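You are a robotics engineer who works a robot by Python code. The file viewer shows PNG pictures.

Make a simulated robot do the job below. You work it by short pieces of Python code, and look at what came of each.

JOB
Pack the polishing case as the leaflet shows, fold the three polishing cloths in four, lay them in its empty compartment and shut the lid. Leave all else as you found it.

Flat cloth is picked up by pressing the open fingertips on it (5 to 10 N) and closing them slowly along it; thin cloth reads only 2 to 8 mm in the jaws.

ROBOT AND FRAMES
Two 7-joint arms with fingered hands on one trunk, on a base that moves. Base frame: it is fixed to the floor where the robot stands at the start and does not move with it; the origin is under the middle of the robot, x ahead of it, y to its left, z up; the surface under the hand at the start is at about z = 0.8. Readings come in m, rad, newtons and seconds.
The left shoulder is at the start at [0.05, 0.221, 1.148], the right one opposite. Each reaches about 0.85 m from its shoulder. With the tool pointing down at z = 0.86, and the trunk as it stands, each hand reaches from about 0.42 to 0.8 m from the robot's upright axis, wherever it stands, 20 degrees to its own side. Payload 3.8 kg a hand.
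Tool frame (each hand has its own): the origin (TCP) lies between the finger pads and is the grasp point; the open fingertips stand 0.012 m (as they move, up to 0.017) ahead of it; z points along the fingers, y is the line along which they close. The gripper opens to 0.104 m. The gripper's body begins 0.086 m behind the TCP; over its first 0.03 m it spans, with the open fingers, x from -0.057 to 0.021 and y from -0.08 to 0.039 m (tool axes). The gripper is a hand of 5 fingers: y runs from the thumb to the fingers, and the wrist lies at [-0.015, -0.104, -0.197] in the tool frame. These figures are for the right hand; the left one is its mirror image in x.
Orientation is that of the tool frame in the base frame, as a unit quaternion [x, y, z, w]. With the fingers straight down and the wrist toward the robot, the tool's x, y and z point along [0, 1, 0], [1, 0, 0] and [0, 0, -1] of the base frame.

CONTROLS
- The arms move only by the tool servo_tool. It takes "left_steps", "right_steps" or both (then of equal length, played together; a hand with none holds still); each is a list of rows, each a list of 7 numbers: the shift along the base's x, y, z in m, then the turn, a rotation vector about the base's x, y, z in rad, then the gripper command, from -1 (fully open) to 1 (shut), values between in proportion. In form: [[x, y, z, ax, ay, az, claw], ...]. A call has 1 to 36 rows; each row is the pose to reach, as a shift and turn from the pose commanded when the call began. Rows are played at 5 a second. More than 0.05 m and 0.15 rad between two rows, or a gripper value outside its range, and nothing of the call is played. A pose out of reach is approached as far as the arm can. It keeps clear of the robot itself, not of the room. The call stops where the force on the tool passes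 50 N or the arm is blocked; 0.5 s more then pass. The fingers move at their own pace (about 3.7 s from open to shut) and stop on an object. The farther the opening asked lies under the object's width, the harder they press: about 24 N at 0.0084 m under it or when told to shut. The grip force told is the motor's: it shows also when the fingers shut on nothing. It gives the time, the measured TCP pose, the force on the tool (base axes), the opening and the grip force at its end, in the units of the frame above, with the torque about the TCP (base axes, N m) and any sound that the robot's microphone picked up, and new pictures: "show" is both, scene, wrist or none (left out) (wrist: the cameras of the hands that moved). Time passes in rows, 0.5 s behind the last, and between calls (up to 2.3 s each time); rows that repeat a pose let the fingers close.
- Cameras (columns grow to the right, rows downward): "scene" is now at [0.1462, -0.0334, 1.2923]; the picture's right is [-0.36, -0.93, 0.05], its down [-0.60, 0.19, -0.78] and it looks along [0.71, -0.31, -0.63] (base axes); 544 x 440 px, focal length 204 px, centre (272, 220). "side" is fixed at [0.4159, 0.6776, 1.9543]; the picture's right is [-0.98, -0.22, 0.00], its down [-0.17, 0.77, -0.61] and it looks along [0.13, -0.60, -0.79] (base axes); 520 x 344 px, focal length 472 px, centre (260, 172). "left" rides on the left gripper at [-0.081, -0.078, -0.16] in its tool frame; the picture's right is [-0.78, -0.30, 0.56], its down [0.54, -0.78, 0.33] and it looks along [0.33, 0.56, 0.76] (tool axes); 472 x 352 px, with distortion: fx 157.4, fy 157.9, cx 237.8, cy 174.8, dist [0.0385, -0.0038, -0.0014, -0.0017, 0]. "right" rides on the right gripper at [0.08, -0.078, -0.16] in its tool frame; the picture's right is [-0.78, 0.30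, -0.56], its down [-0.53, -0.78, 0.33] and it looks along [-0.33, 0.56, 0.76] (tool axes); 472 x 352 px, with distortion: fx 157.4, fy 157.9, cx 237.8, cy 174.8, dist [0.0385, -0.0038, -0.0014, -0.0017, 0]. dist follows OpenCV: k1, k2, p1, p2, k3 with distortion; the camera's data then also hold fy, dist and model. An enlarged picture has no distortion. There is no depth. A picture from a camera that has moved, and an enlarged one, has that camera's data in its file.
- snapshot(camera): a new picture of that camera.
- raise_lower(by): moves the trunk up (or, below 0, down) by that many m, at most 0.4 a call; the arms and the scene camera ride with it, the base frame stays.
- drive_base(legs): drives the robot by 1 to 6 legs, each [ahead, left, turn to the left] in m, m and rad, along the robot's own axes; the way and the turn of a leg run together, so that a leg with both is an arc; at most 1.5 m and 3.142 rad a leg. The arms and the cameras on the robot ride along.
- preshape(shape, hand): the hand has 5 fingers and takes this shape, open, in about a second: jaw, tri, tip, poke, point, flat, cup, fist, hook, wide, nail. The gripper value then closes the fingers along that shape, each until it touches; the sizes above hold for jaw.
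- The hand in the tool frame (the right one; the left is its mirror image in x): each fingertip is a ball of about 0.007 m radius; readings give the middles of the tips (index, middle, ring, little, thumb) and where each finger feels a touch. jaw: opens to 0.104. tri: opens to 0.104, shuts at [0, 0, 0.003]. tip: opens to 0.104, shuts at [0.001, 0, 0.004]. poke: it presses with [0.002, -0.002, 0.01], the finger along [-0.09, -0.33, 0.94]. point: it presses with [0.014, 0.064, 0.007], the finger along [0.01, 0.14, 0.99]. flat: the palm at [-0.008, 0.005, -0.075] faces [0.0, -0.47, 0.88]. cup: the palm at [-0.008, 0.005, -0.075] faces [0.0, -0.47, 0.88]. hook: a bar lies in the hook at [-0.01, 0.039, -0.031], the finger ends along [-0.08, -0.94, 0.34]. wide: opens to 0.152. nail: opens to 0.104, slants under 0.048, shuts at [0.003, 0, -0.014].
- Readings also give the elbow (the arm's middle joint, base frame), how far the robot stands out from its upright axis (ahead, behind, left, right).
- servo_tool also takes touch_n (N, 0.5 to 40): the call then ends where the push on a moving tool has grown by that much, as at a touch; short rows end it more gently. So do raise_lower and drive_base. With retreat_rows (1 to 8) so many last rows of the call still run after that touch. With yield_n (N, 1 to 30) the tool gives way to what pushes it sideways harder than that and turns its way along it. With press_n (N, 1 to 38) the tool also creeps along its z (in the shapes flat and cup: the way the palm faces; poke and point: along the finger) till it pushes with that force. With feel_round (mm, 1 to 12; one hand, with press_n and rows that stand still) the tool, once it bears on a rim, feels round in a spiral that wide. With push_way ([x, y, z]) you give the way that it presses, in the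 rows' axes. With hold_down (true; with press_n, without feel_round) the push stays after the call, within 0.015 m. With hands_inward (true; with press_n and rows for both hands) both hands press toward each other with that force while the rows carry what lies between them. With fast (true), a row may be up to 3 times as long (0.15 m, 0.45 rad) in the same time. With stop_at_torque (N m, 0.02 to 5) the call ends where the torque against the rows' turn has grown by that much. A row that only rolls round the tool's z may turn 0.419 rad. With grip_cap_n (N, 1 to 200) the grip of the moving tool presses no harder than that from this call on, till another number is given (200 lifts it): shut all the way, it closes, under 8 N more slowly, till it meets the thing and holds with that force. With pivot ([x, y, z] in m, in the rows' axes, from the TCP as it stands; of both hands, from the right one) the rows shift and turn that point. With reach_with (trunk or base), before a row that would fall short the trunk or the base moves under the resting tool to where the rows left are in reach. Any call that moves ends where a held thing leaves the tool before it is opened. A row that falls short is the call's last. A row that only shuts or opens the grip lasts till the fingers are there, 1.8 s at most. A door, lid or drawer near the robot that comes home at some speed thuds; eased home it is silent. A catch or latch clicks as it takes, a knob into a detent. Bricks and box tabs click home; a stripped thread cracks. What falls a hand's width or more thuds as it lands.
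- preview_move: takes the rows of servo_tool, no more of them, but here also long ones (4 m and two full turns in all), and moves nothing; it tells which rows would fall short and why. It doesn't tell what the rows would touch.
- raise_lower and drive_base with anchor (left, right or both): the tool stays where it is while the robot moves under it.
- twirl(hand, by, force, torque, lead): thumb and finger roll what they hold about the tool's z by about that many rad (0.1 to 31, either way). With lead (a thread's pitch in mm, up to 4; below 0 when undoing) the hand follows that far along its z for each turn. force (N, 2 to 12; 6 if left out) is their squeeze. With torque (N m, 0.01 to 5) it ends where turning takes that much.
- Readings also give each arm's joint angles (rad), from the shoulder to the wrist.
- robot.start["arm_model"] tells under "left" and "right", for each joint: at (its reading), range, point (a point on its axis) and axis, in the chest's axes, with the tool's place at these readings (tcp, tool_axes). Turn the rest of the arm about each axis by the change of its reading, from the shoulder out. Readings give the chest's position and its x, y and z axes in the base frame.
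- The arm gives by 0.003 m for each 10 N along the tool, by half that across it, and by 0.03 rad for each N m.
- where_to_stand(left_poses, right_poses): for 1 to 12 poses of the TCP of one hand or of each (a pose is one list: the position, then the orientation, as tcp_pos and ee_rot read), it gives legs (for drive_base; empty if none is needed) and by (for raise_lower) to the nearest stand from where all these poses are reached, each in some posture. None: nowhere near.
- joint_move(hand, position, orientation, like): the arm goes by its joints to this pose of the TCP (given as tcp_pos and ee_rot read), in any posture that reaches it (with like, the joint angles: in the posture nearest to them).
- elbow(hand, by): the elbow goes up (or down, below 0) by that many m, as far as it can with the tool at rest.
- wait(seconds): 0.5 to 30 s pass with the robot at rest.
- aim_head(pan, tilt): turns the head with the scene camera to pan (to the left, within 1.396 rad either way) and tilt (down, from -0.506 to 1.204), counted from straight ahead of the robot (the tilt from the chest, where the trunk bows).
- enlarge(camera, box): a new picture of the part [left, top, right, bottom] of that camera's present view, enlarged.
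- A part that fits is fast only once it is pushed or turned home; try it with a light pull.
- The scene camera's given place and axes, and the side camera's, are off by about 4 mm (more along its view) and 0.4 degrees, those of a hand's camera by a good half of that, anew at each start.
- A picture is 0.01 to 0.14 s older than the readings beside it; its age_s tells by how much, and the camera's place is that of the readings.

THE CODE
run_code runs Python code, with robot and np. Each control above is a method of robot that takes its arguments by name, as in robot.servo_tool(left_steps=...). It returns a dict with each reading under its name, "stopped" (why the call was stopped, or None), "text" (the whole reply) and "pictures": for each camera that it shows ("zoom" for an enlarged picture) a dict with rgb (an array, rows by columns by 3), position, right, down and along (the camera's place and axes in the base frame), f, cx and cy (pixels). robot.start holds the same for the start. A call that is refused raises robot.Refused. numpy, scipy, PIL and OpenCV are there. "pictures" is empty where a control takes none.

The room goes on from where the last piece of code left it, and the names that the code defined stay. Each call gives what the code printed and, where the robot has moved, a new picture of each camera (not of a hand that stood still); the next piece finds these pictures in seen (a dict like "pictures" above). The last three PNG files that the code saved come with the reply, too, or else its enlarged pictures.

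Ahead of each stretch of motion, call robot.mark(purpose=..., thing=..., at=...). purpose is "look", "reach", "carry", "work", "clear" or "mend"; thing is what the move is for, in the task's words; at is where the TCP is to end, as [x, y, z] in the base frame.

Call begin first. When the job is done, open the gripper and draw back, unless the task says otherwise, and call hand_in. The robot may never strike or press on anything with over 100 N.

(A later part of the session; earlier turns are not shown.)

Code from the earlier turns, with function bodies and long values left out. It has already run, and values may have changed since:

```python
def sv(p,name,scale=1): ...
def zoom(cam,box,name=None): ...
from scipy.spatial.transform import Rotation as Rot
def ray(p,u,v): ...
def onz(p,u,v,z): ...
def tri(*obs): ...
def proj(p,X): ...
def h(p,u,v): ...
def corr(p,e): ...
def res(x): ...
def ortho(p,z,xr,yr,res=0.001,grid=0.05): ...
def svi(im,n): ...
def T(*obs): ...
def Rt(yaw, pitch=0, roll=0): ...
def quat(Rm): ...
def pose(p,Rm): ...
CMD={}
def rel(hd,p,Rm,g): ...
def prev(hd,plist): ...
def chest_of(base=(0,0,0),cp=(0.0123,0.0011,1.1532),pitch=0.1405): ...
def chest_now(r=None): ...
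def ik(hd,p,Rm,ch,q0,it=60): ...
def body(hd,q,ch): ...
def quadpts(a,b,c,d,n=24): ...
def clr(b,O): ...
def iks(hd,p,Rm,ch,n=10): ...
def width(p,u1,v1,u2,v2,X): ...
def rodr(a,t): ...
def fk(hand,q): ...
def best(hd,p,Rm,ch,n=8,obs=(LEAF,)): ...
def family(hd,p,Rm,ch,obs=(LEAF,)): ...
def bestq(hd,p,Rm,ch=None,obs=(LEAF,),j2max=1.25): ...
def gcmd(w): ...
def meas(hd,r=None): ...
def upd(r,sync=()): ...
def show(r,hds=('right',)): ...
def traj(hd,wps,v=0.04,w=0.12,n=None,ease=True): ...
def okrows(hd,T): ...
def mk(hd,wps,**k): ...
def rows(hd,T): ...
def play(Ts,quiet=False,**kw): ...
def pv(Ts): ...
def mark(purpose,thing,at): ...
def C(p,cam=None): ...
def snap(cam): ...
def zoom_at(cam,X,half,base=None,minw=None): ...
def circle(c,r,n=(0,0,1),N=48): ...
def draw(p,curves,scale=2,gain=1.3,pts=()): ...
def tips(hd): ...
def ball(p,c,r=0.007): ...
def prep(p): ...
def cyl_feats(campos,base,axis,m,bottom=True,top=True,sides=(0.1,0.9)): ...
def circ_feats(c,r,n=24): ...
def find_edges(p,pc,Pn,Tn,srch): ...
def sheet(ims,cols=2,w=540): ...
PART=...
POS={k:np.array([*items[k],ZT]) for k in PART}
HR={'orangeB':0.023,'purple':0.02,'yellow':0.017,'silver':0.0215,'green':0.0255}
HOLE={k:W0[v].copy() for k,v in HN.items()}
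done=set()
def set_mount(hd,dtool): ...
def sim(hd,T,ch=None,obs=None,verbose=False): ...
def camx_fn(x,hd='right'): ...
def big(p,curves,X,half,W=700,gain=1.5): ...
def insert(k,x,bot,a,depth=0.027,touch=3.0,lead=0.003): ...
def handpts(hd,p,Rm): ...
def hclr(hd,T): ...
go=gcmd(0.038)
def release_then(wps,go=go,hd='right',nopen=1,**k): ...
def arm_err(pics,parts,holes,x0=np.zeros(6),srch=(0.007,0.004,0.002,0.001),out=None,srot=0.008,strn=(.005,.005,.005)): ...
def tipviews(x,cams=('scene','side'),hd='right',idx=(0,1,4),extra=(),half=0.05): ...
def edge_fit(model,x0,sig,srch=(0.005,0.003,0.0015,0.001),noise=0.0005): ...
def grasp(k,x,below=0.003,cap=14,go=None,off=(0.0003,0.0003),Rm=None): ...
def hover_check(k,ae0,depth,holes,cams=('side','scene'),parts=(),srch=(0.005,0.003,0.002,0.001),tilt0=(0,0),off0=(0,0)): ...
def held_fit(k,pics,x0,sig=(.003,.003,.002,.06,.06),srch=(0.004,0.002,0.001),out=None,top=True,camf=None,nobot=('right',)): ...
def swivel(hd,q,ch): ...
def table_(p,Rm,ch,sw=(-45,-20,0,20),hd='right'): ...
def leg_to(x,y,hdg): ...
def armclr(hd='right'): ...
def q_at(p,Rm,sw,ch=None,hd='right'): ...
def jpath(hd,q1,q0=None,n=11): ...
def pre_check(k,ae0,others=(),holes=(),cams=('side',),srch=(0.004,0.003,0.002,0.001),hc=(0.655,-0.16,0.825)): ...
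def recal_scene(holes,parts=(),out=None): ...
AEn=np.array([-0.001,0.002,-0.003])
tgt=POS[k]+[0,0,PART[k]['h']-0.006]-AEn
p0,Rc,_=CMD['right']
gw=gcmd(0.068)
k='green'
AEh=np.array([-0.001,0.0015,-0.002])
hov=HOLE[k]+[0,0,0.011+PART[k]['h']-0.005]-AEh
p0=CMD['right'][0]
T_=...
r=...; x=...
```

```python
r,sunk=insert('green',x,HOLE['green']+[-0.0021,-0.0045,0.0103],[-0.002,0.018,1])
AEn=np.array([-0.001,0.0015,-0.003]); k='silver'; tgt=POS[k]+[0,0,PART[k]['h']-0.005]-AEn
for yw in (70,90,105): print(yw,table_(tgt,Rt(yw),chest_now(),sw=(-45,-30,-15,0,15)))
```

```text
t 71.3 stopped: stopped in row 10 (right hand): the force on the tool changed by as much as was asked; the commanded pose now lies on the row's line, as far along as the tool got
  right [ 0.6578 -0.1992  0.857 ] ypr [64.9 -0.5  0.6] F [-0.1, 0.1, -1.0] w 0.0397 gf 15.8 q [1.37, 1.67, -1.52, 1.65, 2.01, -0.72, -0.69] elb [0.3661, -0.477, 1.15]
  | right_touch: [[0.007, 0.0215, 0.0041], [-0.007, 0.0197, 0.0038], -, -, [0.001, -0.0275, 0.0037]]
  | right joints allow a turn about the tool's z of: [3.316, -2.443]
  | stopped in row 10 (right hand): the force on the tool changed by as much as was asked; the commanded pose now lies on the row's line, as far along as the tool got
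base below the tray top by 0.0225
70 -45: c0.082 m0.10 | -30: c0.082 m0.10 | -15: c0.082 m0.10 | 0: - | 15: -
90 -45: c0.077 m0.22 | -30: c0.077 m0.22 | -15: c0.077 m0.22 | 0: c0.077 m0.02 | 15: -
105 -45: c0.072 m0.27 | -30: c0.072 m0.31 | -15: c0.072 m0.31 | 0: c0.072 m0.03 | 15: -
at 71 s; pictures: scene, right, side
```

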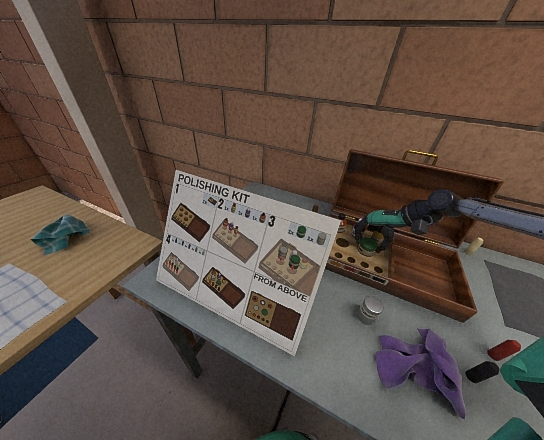

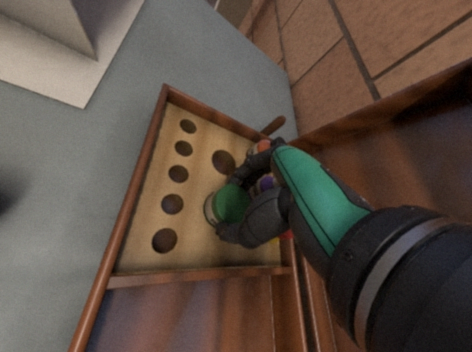

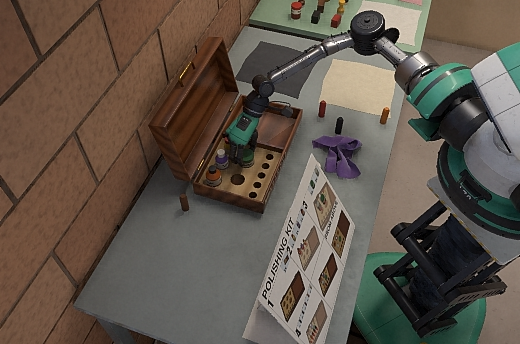

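```python
done.add('green'); POS['green']=HOLE['green']-[0,0,0.0235]
p0,Rc,_=CMD['right']; gw=gcmd(0.057); gs=gcmd(0.059)
T_=release_then([(p0+[-0.001,0,0.04],Rc,gw),([0.55,-0.215,0.915],Rt(82),gs),(tgt+[0.003,0,0.04],Rt(95),gs)],go=gw)
print(len(T_),hclr('right',T_),pv({'right':T_+[(tgt,Rt(95),gs)]}))
mark('reach','silver jar (after letting go of the green jar)',tgt)
if pv({'right':T_+[(tgt,Rt(95),gs)]}).startswith('every'):
    r=play({'right':T_}); print(armclr())
    x=pre_check('silver',AEn,cams=('side','scene'))
```

```text
10 {'leaf': 0.081, 'lid': 0.07} every row is in reach
t 74.5 stopped: None
  right [ 0.452  -0.2089  0.8927] ypr [95.  -0.4 -0.2] F [0.2, 0.1, -0.2] w 0.0583 gf 0.1 q [1.43, 2.12, -1.59, 2.29, 2.1, -0.87, -1.07] elb [0.252, -0.5363, 1.184]
  | right joints allow a turn about the tool's z of: [0.524, -2.793]
swivel 13 leaf 0.077 lid 0.270
arm err [-0.001  -0.0004 -0.0023  0.0019 -0.0032  0.    ] [(34, 52)] sd [0.0003 0.0004 0.0006 0.0034 0.0038 0.005 ]
at 74 s; pictures: scene, right, side, a.png, b.png
```

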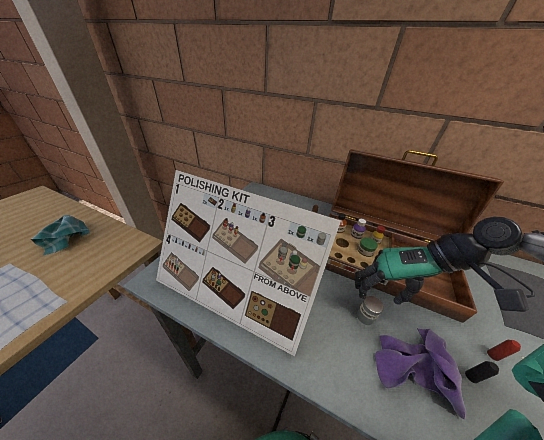

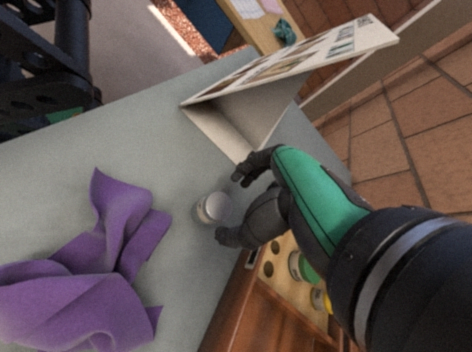

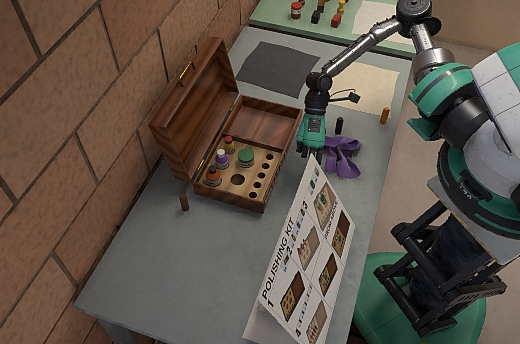

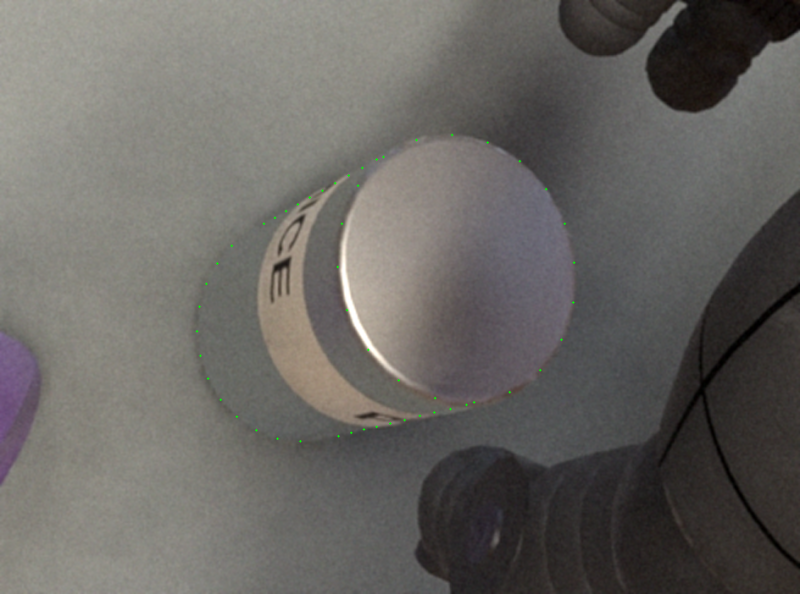

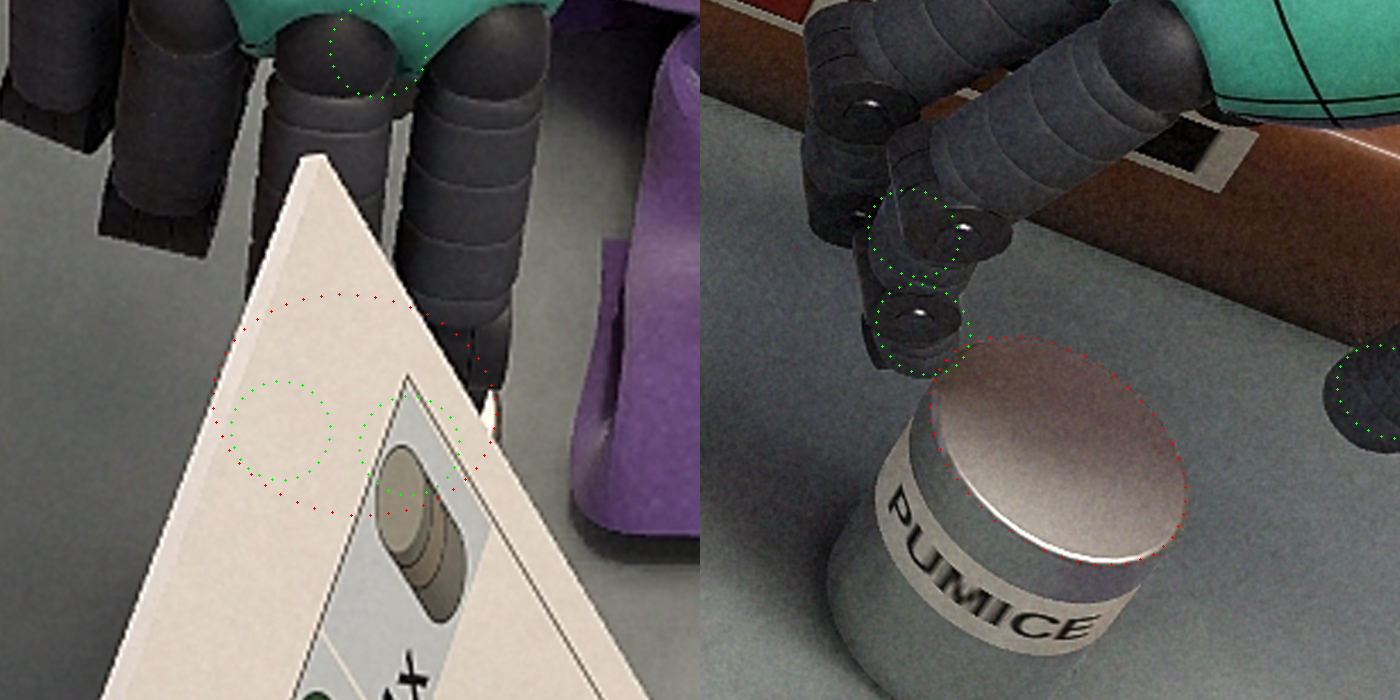

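```python
r=grasp('silver',x,below=0.004,off=(0,-0.001),cap=16)
k='silver'; AEh=np.array([-0.0017,0.0009,-0.0018]); hov=HOLE[k]+[0,0,0.011+PART[k]['h']-0.004]-AEh+Rt(52)@[0,0.0015,0]
p0=CMD['right'][0]
T_=mk('right',[(p0+[0.006,0.002,0.07],Rt(93),1),([0.56,-0.165,0.945],Rt(70),1),(hov+[-0.006,0.002,0.032],Rt(52),1),(hov,Rt(52),1)])
print(hclr('right',T_),pv({'right':T_}))
if r['right_grip_width']>0.028 and pv({'right':T_}).startswith('every'):
    mark('carry','silver jar',HOLE[k]+[0,0,0.035])
    r=play({'right':T_}); print(armclr())
    x,a,bot=hover_check(k,AEh,0.004,['cream','orangeS','red','brown','black'],off0=(0,-0.001),parts=['brown'])
```

```text
t 77.7 stopped: None
  right [ 0.4496 -0.2055  0.8526] ypr [94.9 -0.4 -0.2] F [0.2, 0.2, -0.1] w 0.0327 gf 16.0 q [1.39, 2.06, -1.69, 2.26, 2.06, -0.76, -1.11] elb [0.268, -0.5309, 1.1812]
  | right_touch: [[0.0079, 0.018, 0.003], [-0.0068, 0.0179, 0.0031], -, -, [0.0002, -0.0224, 0.0037]]
  | right joints allow a turn about the tool's z of: [0.524, -2.793]
[[0.0089, 0.022, 0.0041], [-0.0093, 0.022, 0.0041]] [-0.0003, -0.0268, 0.0026]
{'leaf': 0.067, 'lid': 0.08} every row is in reach
t 80.8 stopped: None
  right [ 0.6647 -0.1287  0.8946] ypr [51.8 -0.3  0.1] F [0.2, 0.3, -0.6] w 0.0327 gf 15.8 q [1.24, 1.56, -1.25, 1.76, 1.54, -0.77, -0.0] elb [0.3871, -0.457, 1.1431]
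  | right_touch: [[0.0072, 0.0181, 0.0036], [-0.0068, 0.0183, 0.0029], -, -, [-0.0001, -0.022, 0.0032]]
  | right joints allow a turn about the tool's z of: [3.142, -2.618]
swivel 5 leaf 0.089 lid 0.075
arm err [-0.0005  0.0015 -0.0024  0.0056  0.0054 -0.006 ] [(118, 132)]
top in tool [ 0.0005 -0.0023 -0.0075] tilt deg [-0.  -0.7] [(23, 38), (28, 47), (26, 32)] sd [0.0001 0.0001 0.0001 0.0034 0.0033] 
bottom - hole [0.     0.0002 0.0135]
at 81 s; pictures: scene, right, side, a.png, b.png
```

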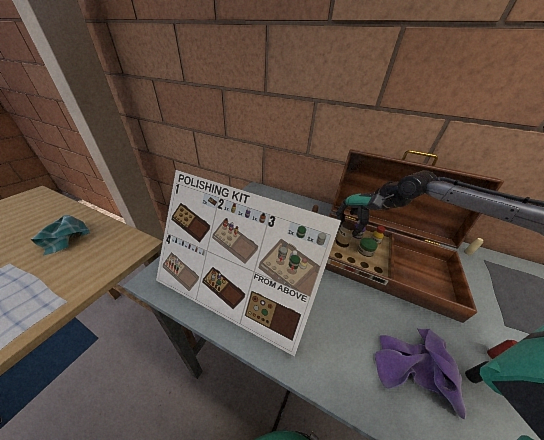

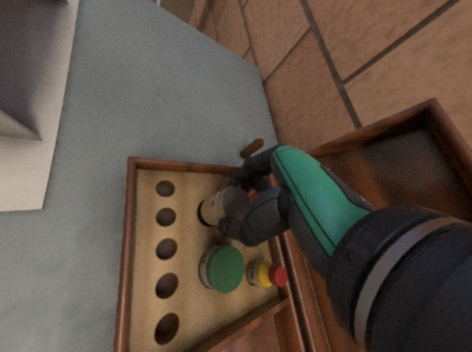

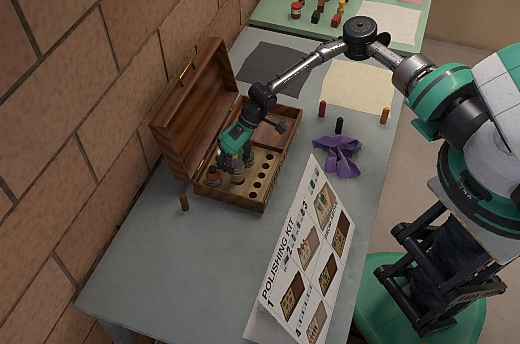

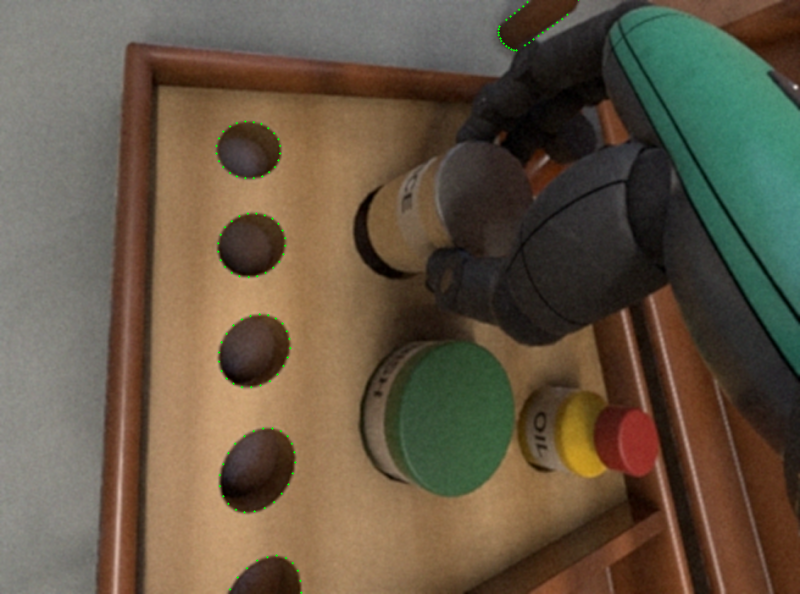

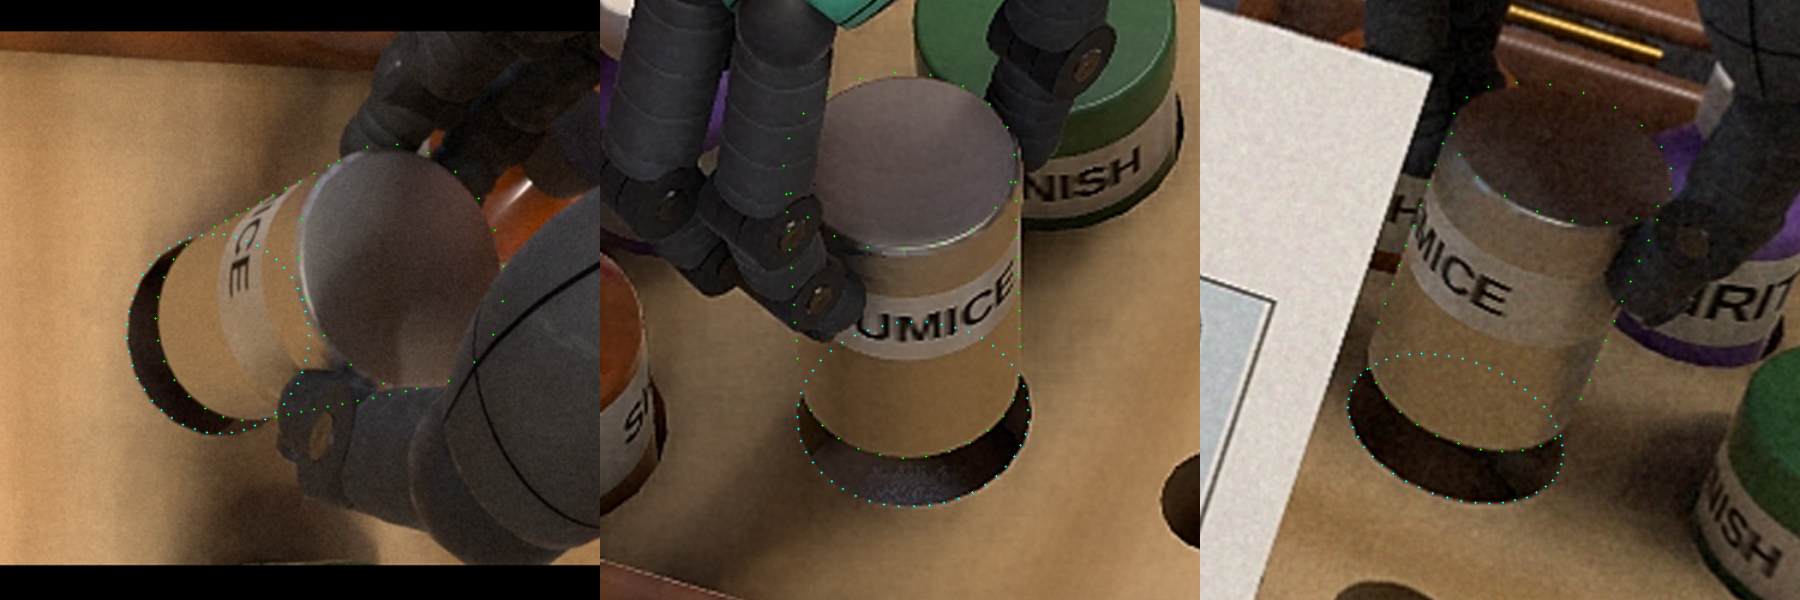

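```python
r,sunk=insert('silver',x,HOLE['silver']+[-0.0001,0.0001,0.0132],[0,-0.01,1])
U=np.array([np.cos(np.radians(-6.4)),np.sin(np.radians(-6.4)),0]); V=np.array([-U[1],U[0],0])
lt=0.047; ln=U*np.cos(np.radians(12))-np.array([0,0,np.sin(np.radians(12))])
LBL,LTL,LTR,LBR=np.array([0.787,-0.072,0.855]),np.array([0.831,-0.077,1.065]),np.array([0.789,-0.473,1.063]),np.array([0.745,-0.468,0.852])
LIDS=np.vstack([quadpts(LBL,LTL,LTL+ln*lt,LBL+ln*lt,30),quadpts(LBR,LTR,LTR+ln*lt,LBR+ln*lt,30),quadpts(LTL,LTR,LTR+ln*lt,LTL+ln*lt,40),quadpts(LBL,LBR,LBR+ln*lt,LBL+ln*lt,30),quadpts(LBL+ln*0.04,LTL+ln*0.04,LTR+ln*0.04,LBR+ln*0.04,30)])
def boxpts(lo,hi,n=7):
    g=[np.linspace(a,b,n) for a,b in zip(lo,hi)]; return np.array(np.meshgrid(*g)).reshape(3,-1).T
HB=np.vstack([boxpts([-0.058,-0.035,-0.115],[0.022,0.04,-0.04]),boxpts([-0.055,-0.08,-0.15],[0.022,0.0,-0.09]),boxpts([-0.02,-0.055,-0.05],[0.02,0.048,-0.01])])
from scipy.spatial import cKDTree
TL=cKDTree(LIDS)
def handlid(p,Rm,tree=None):
    tree=tree or TL; hp_=handpts('right',p,Rm)[:2]
    return round(min(tree.query(p+HB@Rm.T)[0].min(),(tree.query(hp_[:,:3])[0]-hp_[:,3]).min()),3)
pb=POS['brown']+[0,0,0.056]
for yw in(-10,5,20,35):
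    print(yw,[(rl,handlid(pb,Rt(yw,0,rl))) for rl in(0,-8,-14,-20)])
print(Rt(0,0,-14)[:,2])
```

```text
t 83.8 stopped: stopped in row 10 (right hand): the force on the tool changed by as much as was asked; the commanded pose now lies on the row's line, as far along as the tool got
  right [ 0.6645 -0.1275  0.8584] ypr [51.8  0.1 -0.3] F [-0.2, -0.1, 1.1] w 0.0319 gf 15.8 q [1.18, 1.53, -1.29, 1.73, 1.5, -0.69, 0.01] elb [0.3929, -0.4512, 1.136]
  | right_touch: [[0.0083, 0.0188, 0.0029], [-0.0075, 0.0183, 0.0027], -, -, [0.0002, -0.022, 0.0031]]
  | right joints allow a turn about the tool's z of: [3.142, -2.618]
  | stopped in row 10 (right hand): the force on the tool changed by as much as was asked; the commanded pose now lies on the row's line, as far along as the tool got
base below the tray top by 0.023
-10 [(0, np.float64(0.002)), (-8, np.float64(0.004)), (-14, np.float64(0.009)), (-20, np.float64(0.014))]
5 [(0, np.float64(0.002)), (-8, np.float64(0.007)), (-14, np.float64(0.013)), (-20, np.float64(0.018))]
20 [(0, np.float64(0.001)), (-8, np.float64(0.007)), (-14, np.float64(0.012)), (-20, np.float64(0.017))]
35 [(0, np.float64(0.001)), (-8, np.float64(0.004)), (-14, np.float64(0.008)), (-20, np.float64(0.012))]
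[ 0.     -0.2419 -0.9703]
at 84 s; pictures: scene, right, side
```

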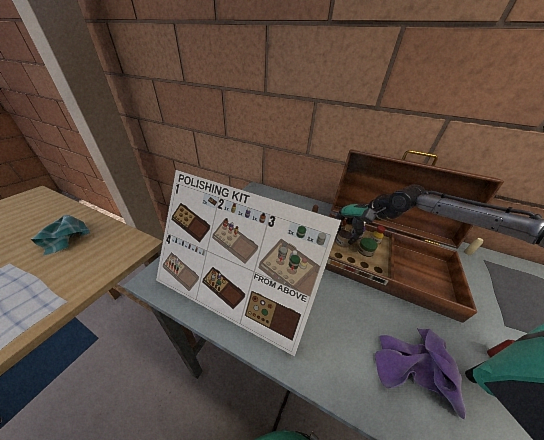

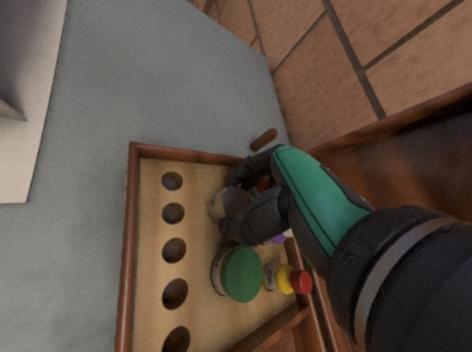

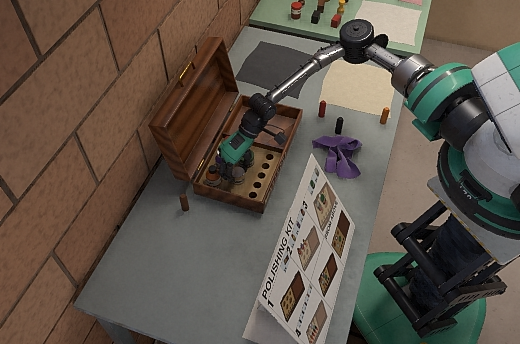

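```python
done.add('silver'); POS['silver']=HOLE['silver']-[0,0,0.0235]
AEn=np.array([-0.0013,0.0012,-0.004]); k='brown'; tgt=POS[k]+[0,0,PART[k]['h']-0.009]-AEn
Rb=Rt(18,0,-15); gst=gcmd(0.036)
print(table_(tgt,Rb,chest_now(),sw=(-45,-30,-15,0,15)))
p0,Rc,_=CMD['right']; gw=gcmd(0.049)
T_=release_then([(p0+[-0.001,0,0.045],Rc,gw),([0.725,-0.02,0.925],Rt(28,0,-10),gst),(tgt+[-0.003,0.003,0.038],Rb,gst)],go=gw)
print(len(T_),hclr('right',T_),[handlid(p,Rm) for p,Rm,g in T_],pv({'right':T_+[(tgt,Rb,gst)]}))
```

```text
-45: c0.059 m0.76 | -30: c0.071 m0.80 | -15: c0.082 m0.87 | 0: c0.088 m0.95 | 15: c0.092 m0.71
10 {'leaf': 0.077, 'lid': 0.026} [np.float64(0.064), np.float64(0.081), np.float64(0.092), np.float64(0.081), np.float64(0.06), np.float64(0.046), np.float64(0.04), np.float64(0.03), np.float64(0.022), np.float64(0.019)] every row is in reach
at 84 s; pictures: scene, side
```

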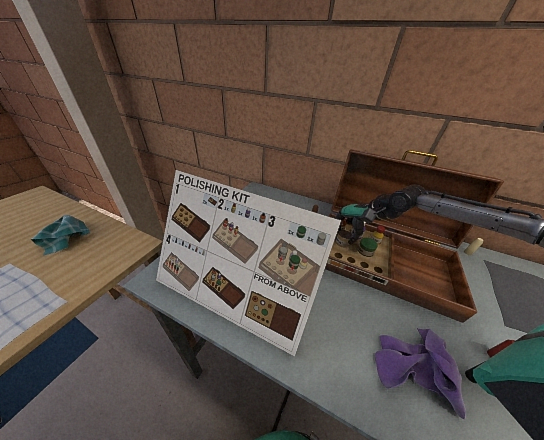

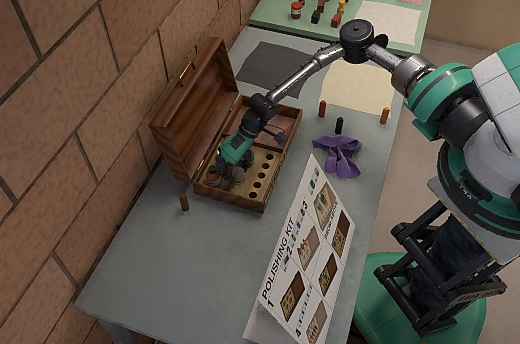

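```python
T_=release_then([(p0+[-0.001,0,0.055],Rc,gw),([0.725,-0.02,0.93],Rt(28,0,-10),gst),(tgt+[-0.003,0.003,0.038],Rb,gst)],go=gw)
mark('reach','brown stick (after letting go of the silver jar)',tgt)
r=play({'right':T_}); print(armclr())
x=pre_check('brown',AEn,cams=('side',))
```

```text
t 87.4 stopped: None
  right [ 0.7892 -0.0129  0.8907] ypr [ 18.2   0.1 -15. ] F [-0.1, 0.2, 0.1] w 0.0351 gf 0.1 q [1.41, 0.8, -1.24, 1.06, 0.74, -1.19, 0.65] elb [0.4619, -0.2591, 1.094]
  | right joints allow a turn about the tool's z of: [0.873, -1.047]
swivel -12 leaf 0.090 lid 0.019
arm err [-0.0022  0.0011 -0.004   0.0062 -0.0044 -0.    ] [(47, 51)] sd [0.0006 0.0005 0.0007 0.0032 0.0036 0.005 ]
at 87 s; pictures: scene, right, side, a.png, b.png
```

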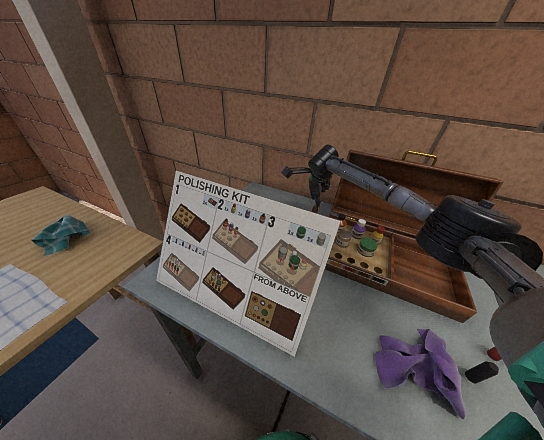

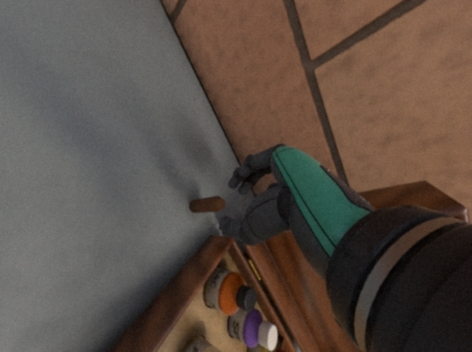

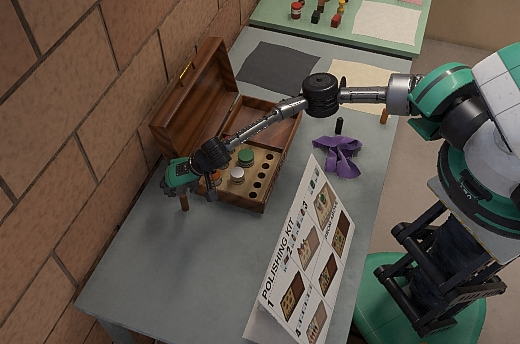

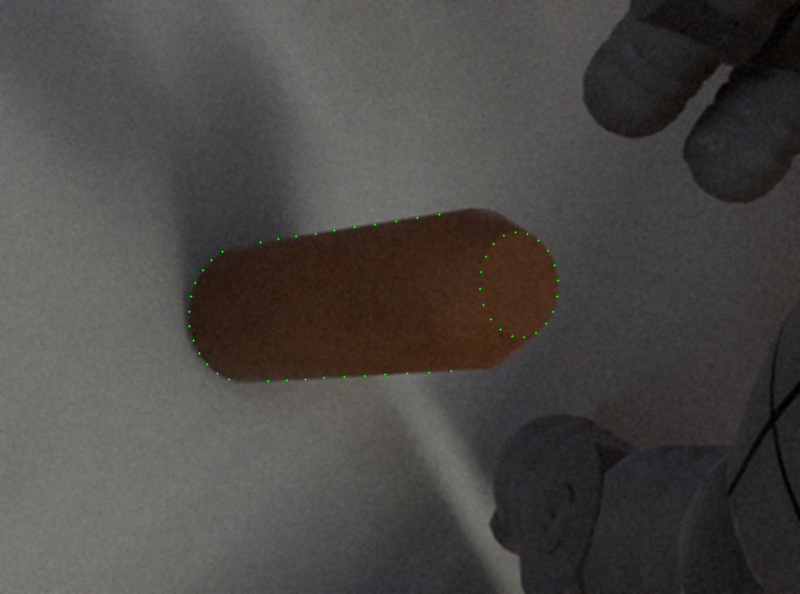

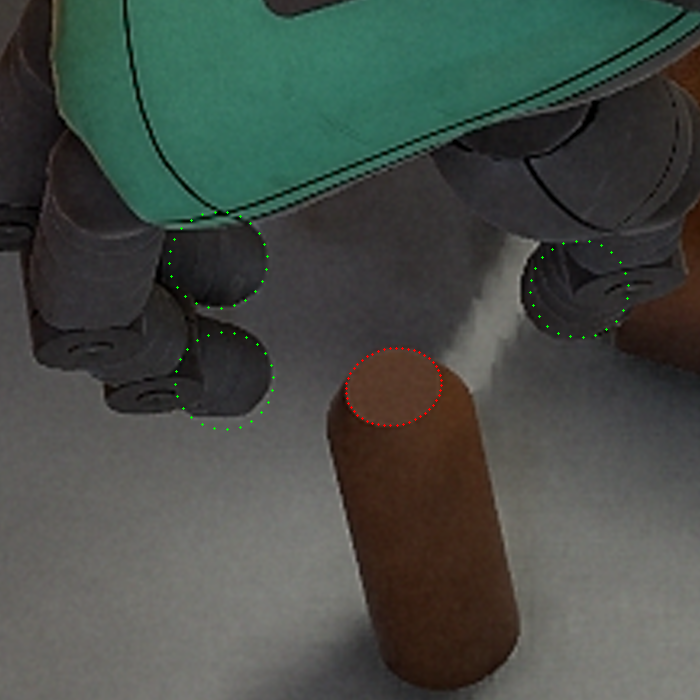

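```python
def grasp(k,x,below=0.0125,cap=11,go=None,off=(0.0,-0.0005),Rm=None,half=None):
    p,Rmeas=meas('right'); pc,Rc,g=CMD['right']; Rc=Rc if Rm is None else Rm
    top=POS[k]+[0,0,PART[k]['h']]
    tg=top-[0,0,below]-x[:3]-Rc@np.array([off[0],off[1],0.004])+(pc-p)
    mid=np.r_[tg[:2],tg[2]+0.6*(pc[2]-tg[2])]
    T=mk('right',[(mid,Rc,g),(tg,Rc,gcmd(0.031))],v=0.012)
    T+=[(tg,Rc,1.0)]
    r=play({'right':T},grip_cap_n=cap); print(r['right_fingertips'][:2],r['right_fingertips'][4])
    return r
def after_grasp(k,x,cams=('side',)):
    c=POS[k]+[0,0,0.035]
    ps=[zoom_at('right',c-x[:3],0.05)]+[zoom_at(cm,c,0.05) for cm in cams]
    y,q,sd=held_fit(k,ps,[*(POS[k]+[0,0,PART[k]['h']]),0,0],sig=(.002,.002,.001,.04,.04),out='c.png',srch=(0.003,0.002,0.001),camf=camx_fn(x),nobot=())
    p,Rm=meas('right'); a=np.array([y[3],y[4],1]);a/=np.linalg.norm(a)
    HELD['top']=Rm.T@(y[:3]-p-x[:3]); HELD['axis']=Rm.T@a
    print('moved',y[:3]-POS[k]-[0,0,PART[k]['h']],'tilt',np.degrees(y[3:]).round(1),q,HELD)
HELD={}
r=grasp('brown',x,below=0.0135); after_grasp('brown',x)
```

```text
t 90.6 stopped: None
  right [ 0.7944 -0.0148  0.8525] ypr [ 18.2   0.1 -15. ] F [0.1, 0.2, 0.7] w 0.0138 gf 7.5 q [1.36, 0.76, -1.25, 0.99, 0.72, -1.11, 0.66] elb [0.459, -0.2512, 1.079]
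  | right_touch: [[0.0066, 0.0088, 0.0039], [-0.0055, 0.0071, 0.0037], -, -, [0.0, -0.0121, 0.0033]]
  | right joints allow a turn about the tool's z of: [0.873, -0.873]
[[0.0088, 0.0129, 0.0038], [-0.0094, 0.0129, 0.0041]] [0.0001, -0.0176, 0.0029]
moved [0.0004 0.0004 0.0002] tilt [0.  1.4] [(47, 51), (49, 52)] {'top': array([-0.003 , -0.0007, -0.0093]), 'axis': array([-0.2352,  0.0064, -0.9719])}
at 91 s; pictures: scene, right, side, c.png
```

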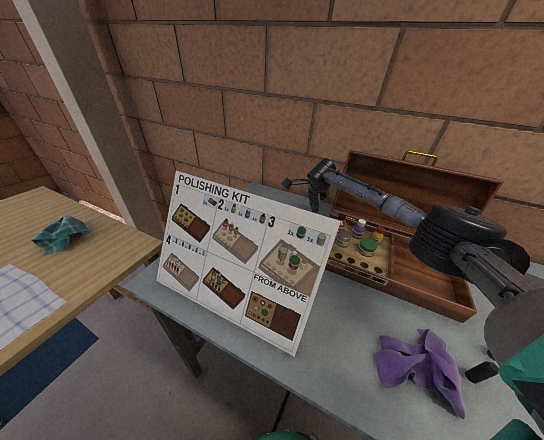

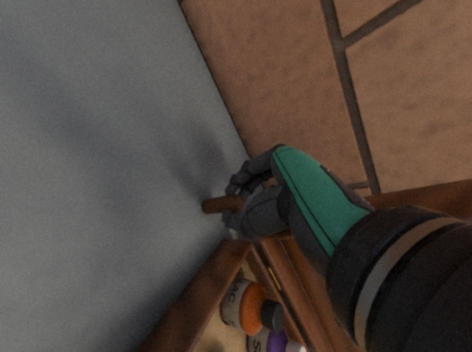

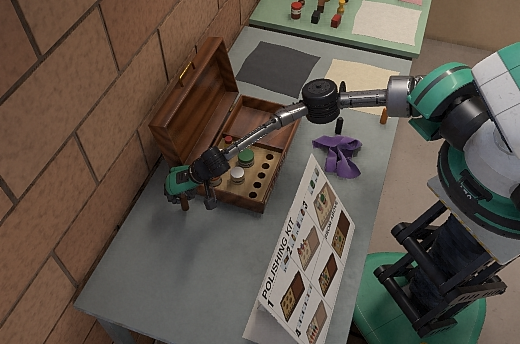

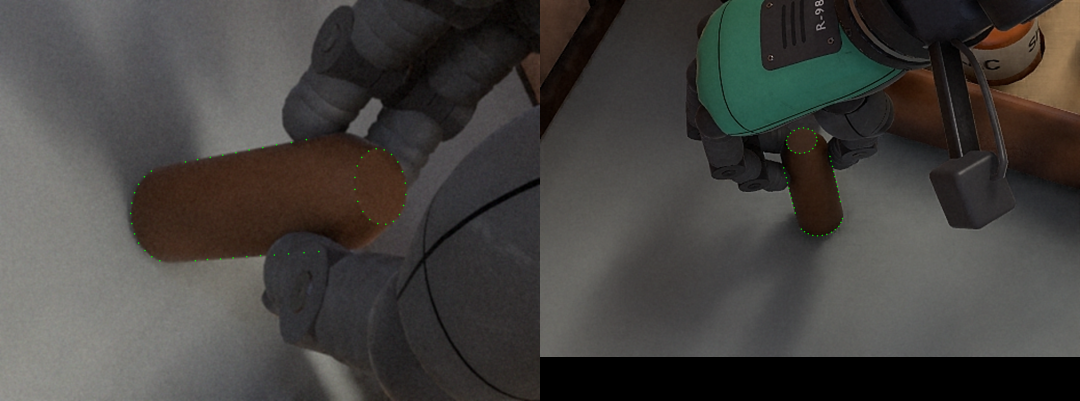

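```python
def hover_pose(k,Rm,ae,hgt=0.012):
    a=Rm@HELD['axis']; Rn=Rot.from_rotvec(np.cross(a,[0,0,1])).as_matrix()@Rm
    return HOLE[k]+[0,0,hgt+PART[k]['h']]-Rn@HELD['top']-ae,Rn
def hover_check2(k,ae0,holes,cams=('side','scene'),parts=(),srch=(0.005,0.003,0.002,0.001),s2=(0.003,0.002,0.001),ax=None):
    br=snap('right'); p,Rm=meas('right')
    p1=zoom_at('right',[0.63,-0.16,0.825],0.11,br)
    x,q,sd=arm_err([p1],list(parts),holes,x0=np.r_[ae0,0,0,0],out='a.png',srch=srch,srot=0.006,strn=(.003,.003,.002)); print('arm err',x,q)
    top=p+x[:3]+Rm@HELD['top']; a=Rm@(HELD['axis'] if ax is None else ax); c=top-a*PART[k]['h']*0.6
    ps=[zoom_at('right',c-x[:3],0.045,br)]+[zoom_at(cm,c,0.045) for cm in cams]
    y,q,sd=held_fit(k,ps,[*top,a[0]/a[2],a[1]/a[2]],sig=(.0015,.0015,.0015,.06,.06),camf=camx_fn(x),srch=s2)
    a=np.array([y[3],y[4],1]);a/=np.linalg.norm(a); bot=y[:3]-a*PART[k]['h']
    print('top in tool',Rm.T@(y[:3]-p-x[:3]),'tilt deg',np.degrees(y[3:]).round(1),q,'sd',sd,'\nbottom - hole',bot-HOLE[k])
    ims=[]
    for p_ in ps:
        pc={**camx_fn(x)(p_),'cam':'none'}
        ims.append(big(pc,[(cyl_feats(pc['position'],bot,a,PART[k])[0],(0,255,0)),(circle(HOLE[k],HR[k],N=30),(0,255,255))],c,0.045,gain=1.8))
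    svi(sheet(ims,3,600),'b.png')
    return x,a,bot
k='brown'; AEh=np.array([-0.0012,0.001,-0.0025]); hov,Rh=hover_pose(k,Rt(35,0,-14),AEh)
p0=CMD['right'][0]
T_=mk('right',[(p0+[-0.012,0.003,0.06],Rb,1),([0.70,-0.07,0.95],Rt(24,0,-14),1),([0.63,-0.175,0.94],Rh,1),(hov+[0,0,0.022],Rh,1),(hov,Rh,1)])
print(hclr('right',T_),min(handlid(p,Rm) for p,Rm,g in T_),pv({'right':T_}),table_(hov,Rh,chest_now()))
print(np.array([t[0] for t in T_]))
```

```text
{'leaf': 0.039, 'lid': 0.024} 0.015 every row is in reach -45: c0.040 m0.26 | -20: c0.040 m0.26 | 0: c0.040 m0.03 | 20: -
[[ 0.7928 -0.0128  0.8732]
 [ 0.7849 -0.0117  0.9067]
 [ 0.7693 -0.0168  0.9257]
 [ 0.7404 -0.036   0.9407]
 [ 0.7097 -0.0608  0.9492]
 [ 0.6873 -0.0857  0.9497]
 [ 0.669  -0.1166  0.948 ]
 [ 0.6513 -0.1483  0.9448]
 [ 0.6313 -0.1738  0.9403]
 [ 0.6007 -0.1935  0.927 ]
 [ 0.5938 -0.1971  0.9083]
 [ 0.5938 -0.1971  0.8948]]
at 91 s; pictures: scene, side
```

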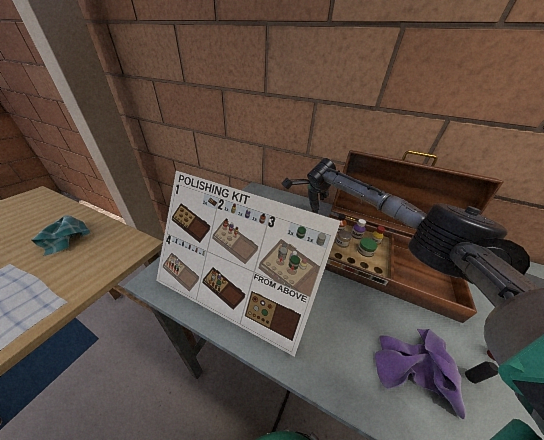

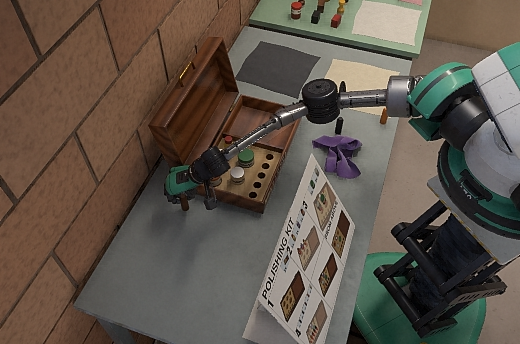

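```python
mark('carry','brown stick',HOLE[k]+[0,0,0.035])
r=play({'right':T_}); print(armclr())
x,a,bot=hover_check2(k,AEh,['cream','orangeS','red','black'])
```

```text
t 93.4 stopped: None
  right [ 0.5941 -0.197   0.8944] ypr [ 35.1  -0.2 -13.6] F [-0.2, 0.2, -0.3] w 0.0151 gf 8.3 q [1.24, 1.85, -1.36, 2.26, 0.88, -0.9, 0.74] elb [0.3269, -0.504, 1.1788]
  | right_touch: [[0.007, 0.0084, 0.0043], [-0.0063, 0.0075, 0.0029], -, -, [-0.0001, -0.0116, 0.003]]
  | right joints allow a turn about the tool's z of: [1.396, -3.491]
swivel 12 leaf 0.040 lid 0.152
arm err [-0.002   0.0018 -0.0021  0.0055 -0.0114 -0.0011] [(91, 92)]
top in tool [-0.0026 -0.0015 -0.0101] tilt deg [-0.6  0.3] [(37, 40), (49, 52), (28, 32)] sd [0.0001 0.0001 0.0001 0.0025 0.0024] 
bottom - hole [-0.0007  0.0006  0.0127]
at 93 s; pictures: scene, right, side, a.png, b.png
```

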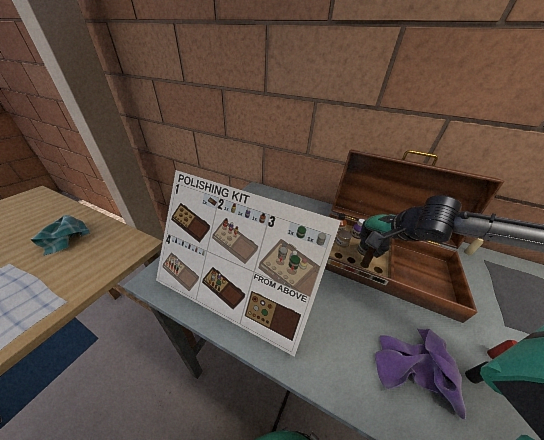

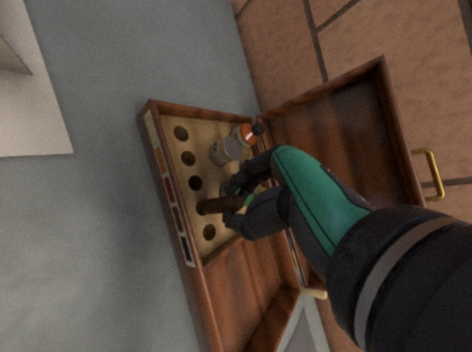

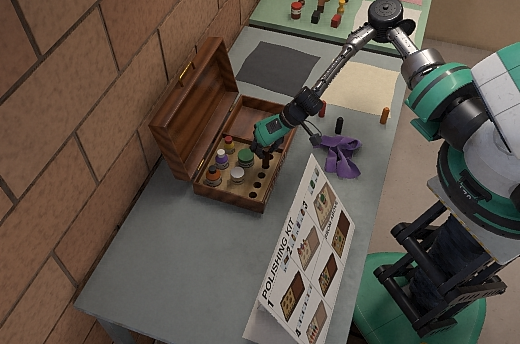

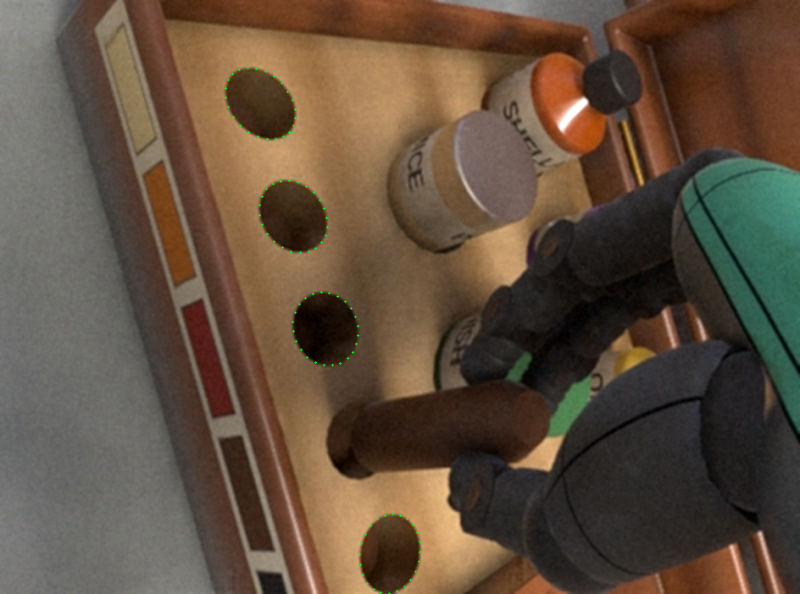

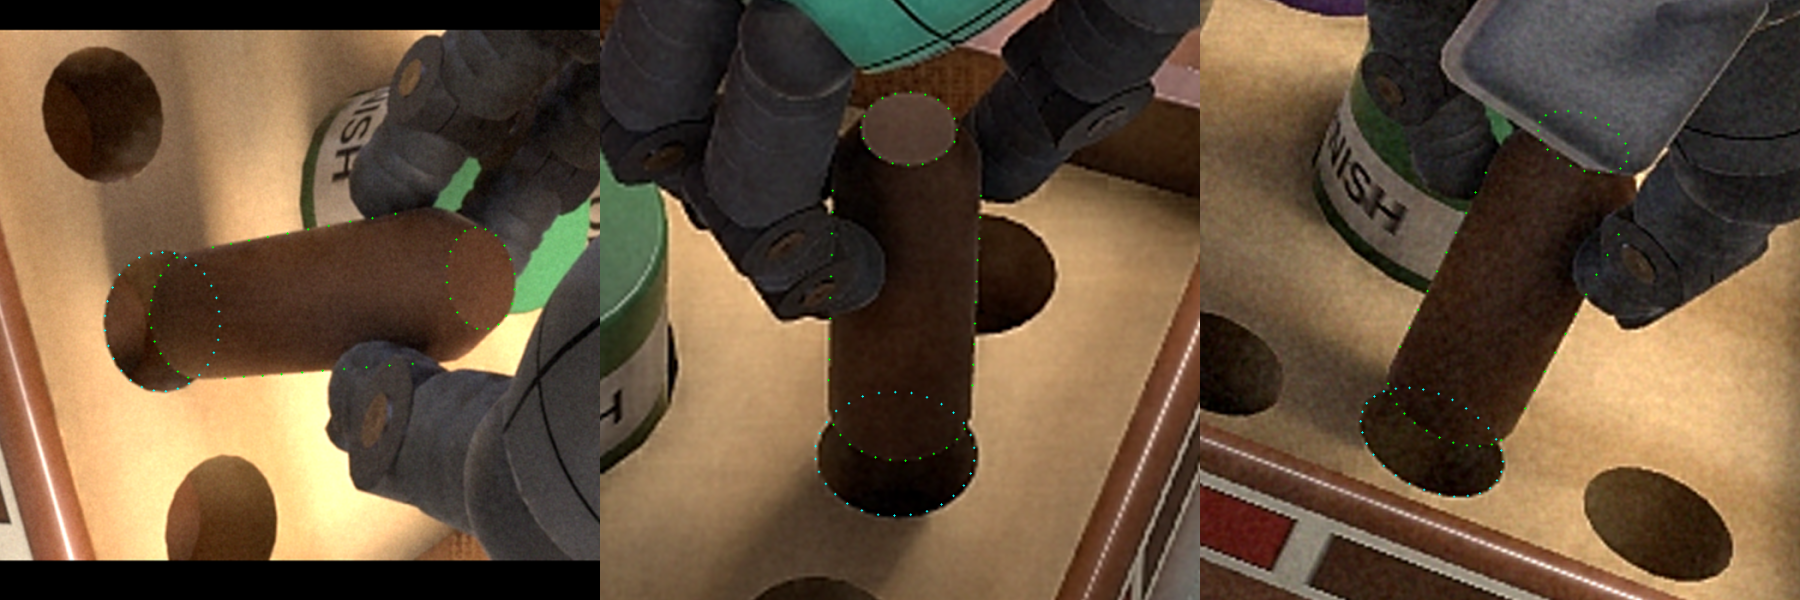

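```python
r,sunk=insert('brown',x,bot,a,touch=2.5)
ch=chest_of((-0.02,-0.12,-6.4))
for nm,p,Rm in [('black',[0.3936,-0.4159,0.85],Rt(15)),('black',[0.3936,-0.4159,0.85],Rt(35)),('red',[0.458,-0.48,0.85],Rt(20,0,10)),('orS',[0.251,-0.495,0.85],Rt(30,0,12)),('orS',[0.251,-0.495,0.85],Rt(55,0,12)),
  ('s5',HOLE['black']+[0,0,0.035],Rt(0)),('s3',HOLE['red']+[0,0,0.035],Rt(20,0,10)),('s2',HOLE['orangeS']+[0,0,0.035],Rt(20,0,12)),('s2h',HOLE['orangeS']+[0,0,0.08],Rt(20,0,12))]:
    print(nm,table_(p,Rm,ch))
for base in[(-0.02,-0.25,15),(-0.02,-0.3,20),(-0.03,-0.35,10)]:
    ch=chest_of(base);print(base)
    for nm,p,Rm in [('cream',[0.8135,-0.55,0.85],Rt(5,0,14)),('cream',[0.8135,-0.55,0.85],Rt(5,8,14)),('creamH',[0.8135,-0.55,0.90],Rt(5,8,14)),('s1',HOLE['cream']+[0,0,0.035],Rt(22,8,14)),('s1',HOLE['cream']+[0,0,0.07],Rt(22,8,14)),('s1',HOLE['cream']+[0,0,0.07],Rt(22,0,14))]:
        print('  ',nm,table_(p,Rm,ch),handlid(np.array(p),Rm))
```

```text
t 96.2 stopped: stopped in row 10 (right hand): the force on the tool changed by as much as was asked; the commanded pose now lies on the row's line, as far along as the tool got
  right [ 0.5958 -0.1977  0.8593] ypr [ 35.1  -0.3 -13. ] F [-0.4, 0.0, 0.1] w 0.0146 gf 9.1 q [1.19, 1.81, -1.43, 2.21, 0.77, -0.82, 0.82] elb [0.337, -0.4982, 1.174]
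  | right_touch: [[0.0071, 0.0081, 0.0043], [-0.0058, 0.007, 0.0019], -, -, [0.0, -0.0119, 0.0029]]
  | right joints allow a turn about the tool's z of: [2.269, -3.491]
  | stopped in row 10 (right hand): the force on the tool changed by as much as was asked; the commanded pose now lies on the row's line, as far along as the tool got
base below the tray top by 0.0224
black -45: c0.277 m0.28 | -20: c0.277 m0.28 | 0: c0.277 m0.28 | 20: -
black -45: c0.305 m0.39 | -20: c0.305 m0.39 | 0: c0.305 m0.39 | 20: c0.305 m0.07
red -45: c0.358 m0.70 | -20: c0.358 m0.76 | 0: c0.358 m0.76 | 20: c0.358 m0.21
orS -45: c0.415 m0.29 | -20: c0.415 m0.29 | 0: c0.415 m0.01 | 20: -
orS -45: c0.403 m0.24 | -20: c0.403 m0.45 | 0: c0.403 m0.12 | 20: -
s5 -45: c0.063 m0.63 | -20: c0.063 m0.77 | 0: c0.063 m0.90 | 20: c0.063 m0.57
s3 -45: c0.048 m0.63 | -20: c0.048 m0.76 | 0: c0.048 m0.79 | 20: c0.048 m0.59
s2 -45: c0.034 m0.55 | -20: c0.034 m0.67 | 0: c0.034 m0.69 | 20: c0.034 m0.58
s2h -45: c0.041 m0.54 | -20: c0.041 m0.68 | 0: c0.041 m0.71 | 20: c0.041 m0.64
(-0.02, -0.25, 15)
   cream none 0.038
   cream none 0.056
   creamH none 0.059
   s1 -45: c0.011 m0.70 | -20: c0.011 m0.85 | 0: c0.011 m0.88 | 20: c0.011 m0.56 0.122
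   s1 -45: c0.017 m0.70 | -20: c0.017 m0.86 | 0: c0.017 m0.89 | 20: c0.017 m0.54 0.136
   s1 -45: c0.040 m0.65 | -20: c0.040 m0.80 | 0: c0.040 m0.83 | 20: c0.040 m0.57 0.131
(-0.02, -0.3, 20)
   cream none 0.038
   cream -45: c0.442 m0.48 | -20: c0.455 m0.48 | 0: c0.459 m0.48 | 20: c0.457 m0.48 0.056
   creamH -45: c0.457 m0.62 | -20: c0.473 m0.62 | 0: c0.476 m0.62 | 20: c0.476 m0.60 0.059
   s1 -45: c0.011 m0.69 | -20: c0.011 m0.83 | 0: c0.011 m0.85 | 20: c0.011 m0.57 0.122
   s1 -45: c0.017 m0.69 | -20: c0.017 m0.84 | 0: c0.017 m0.87 | 20: c0.017 m0.57 0.136
   s1 -45: c0.040 m0.64 | -20: c0.040 m0.78 | 0: c0.040 m0.81 | 20: c0.040 m0.59 0.131
(-0.03, -0.35, 10)
   cream none 0.038
   cream none 0.056
   creamH none 0.059
   s1 -45: c0.011 m0.25 | -20: c0.011 m0.32 | 0: c0.011 m0.33 | 20: c0.011 m0.30 0.122
   s1 -45: c0.017 m0.27 | -20: c0.017 m0.35 | 0: c0.017 m0.36 | 20: c0.017 m0.33 0.136
   s1 -45: c0.040 m0.17 | -20: c0.040 m0.22 | 0: c0.040 m0.24 | 20: c0.040 m0.21 0.131
at 96 s; pictures: scene, right, side
```

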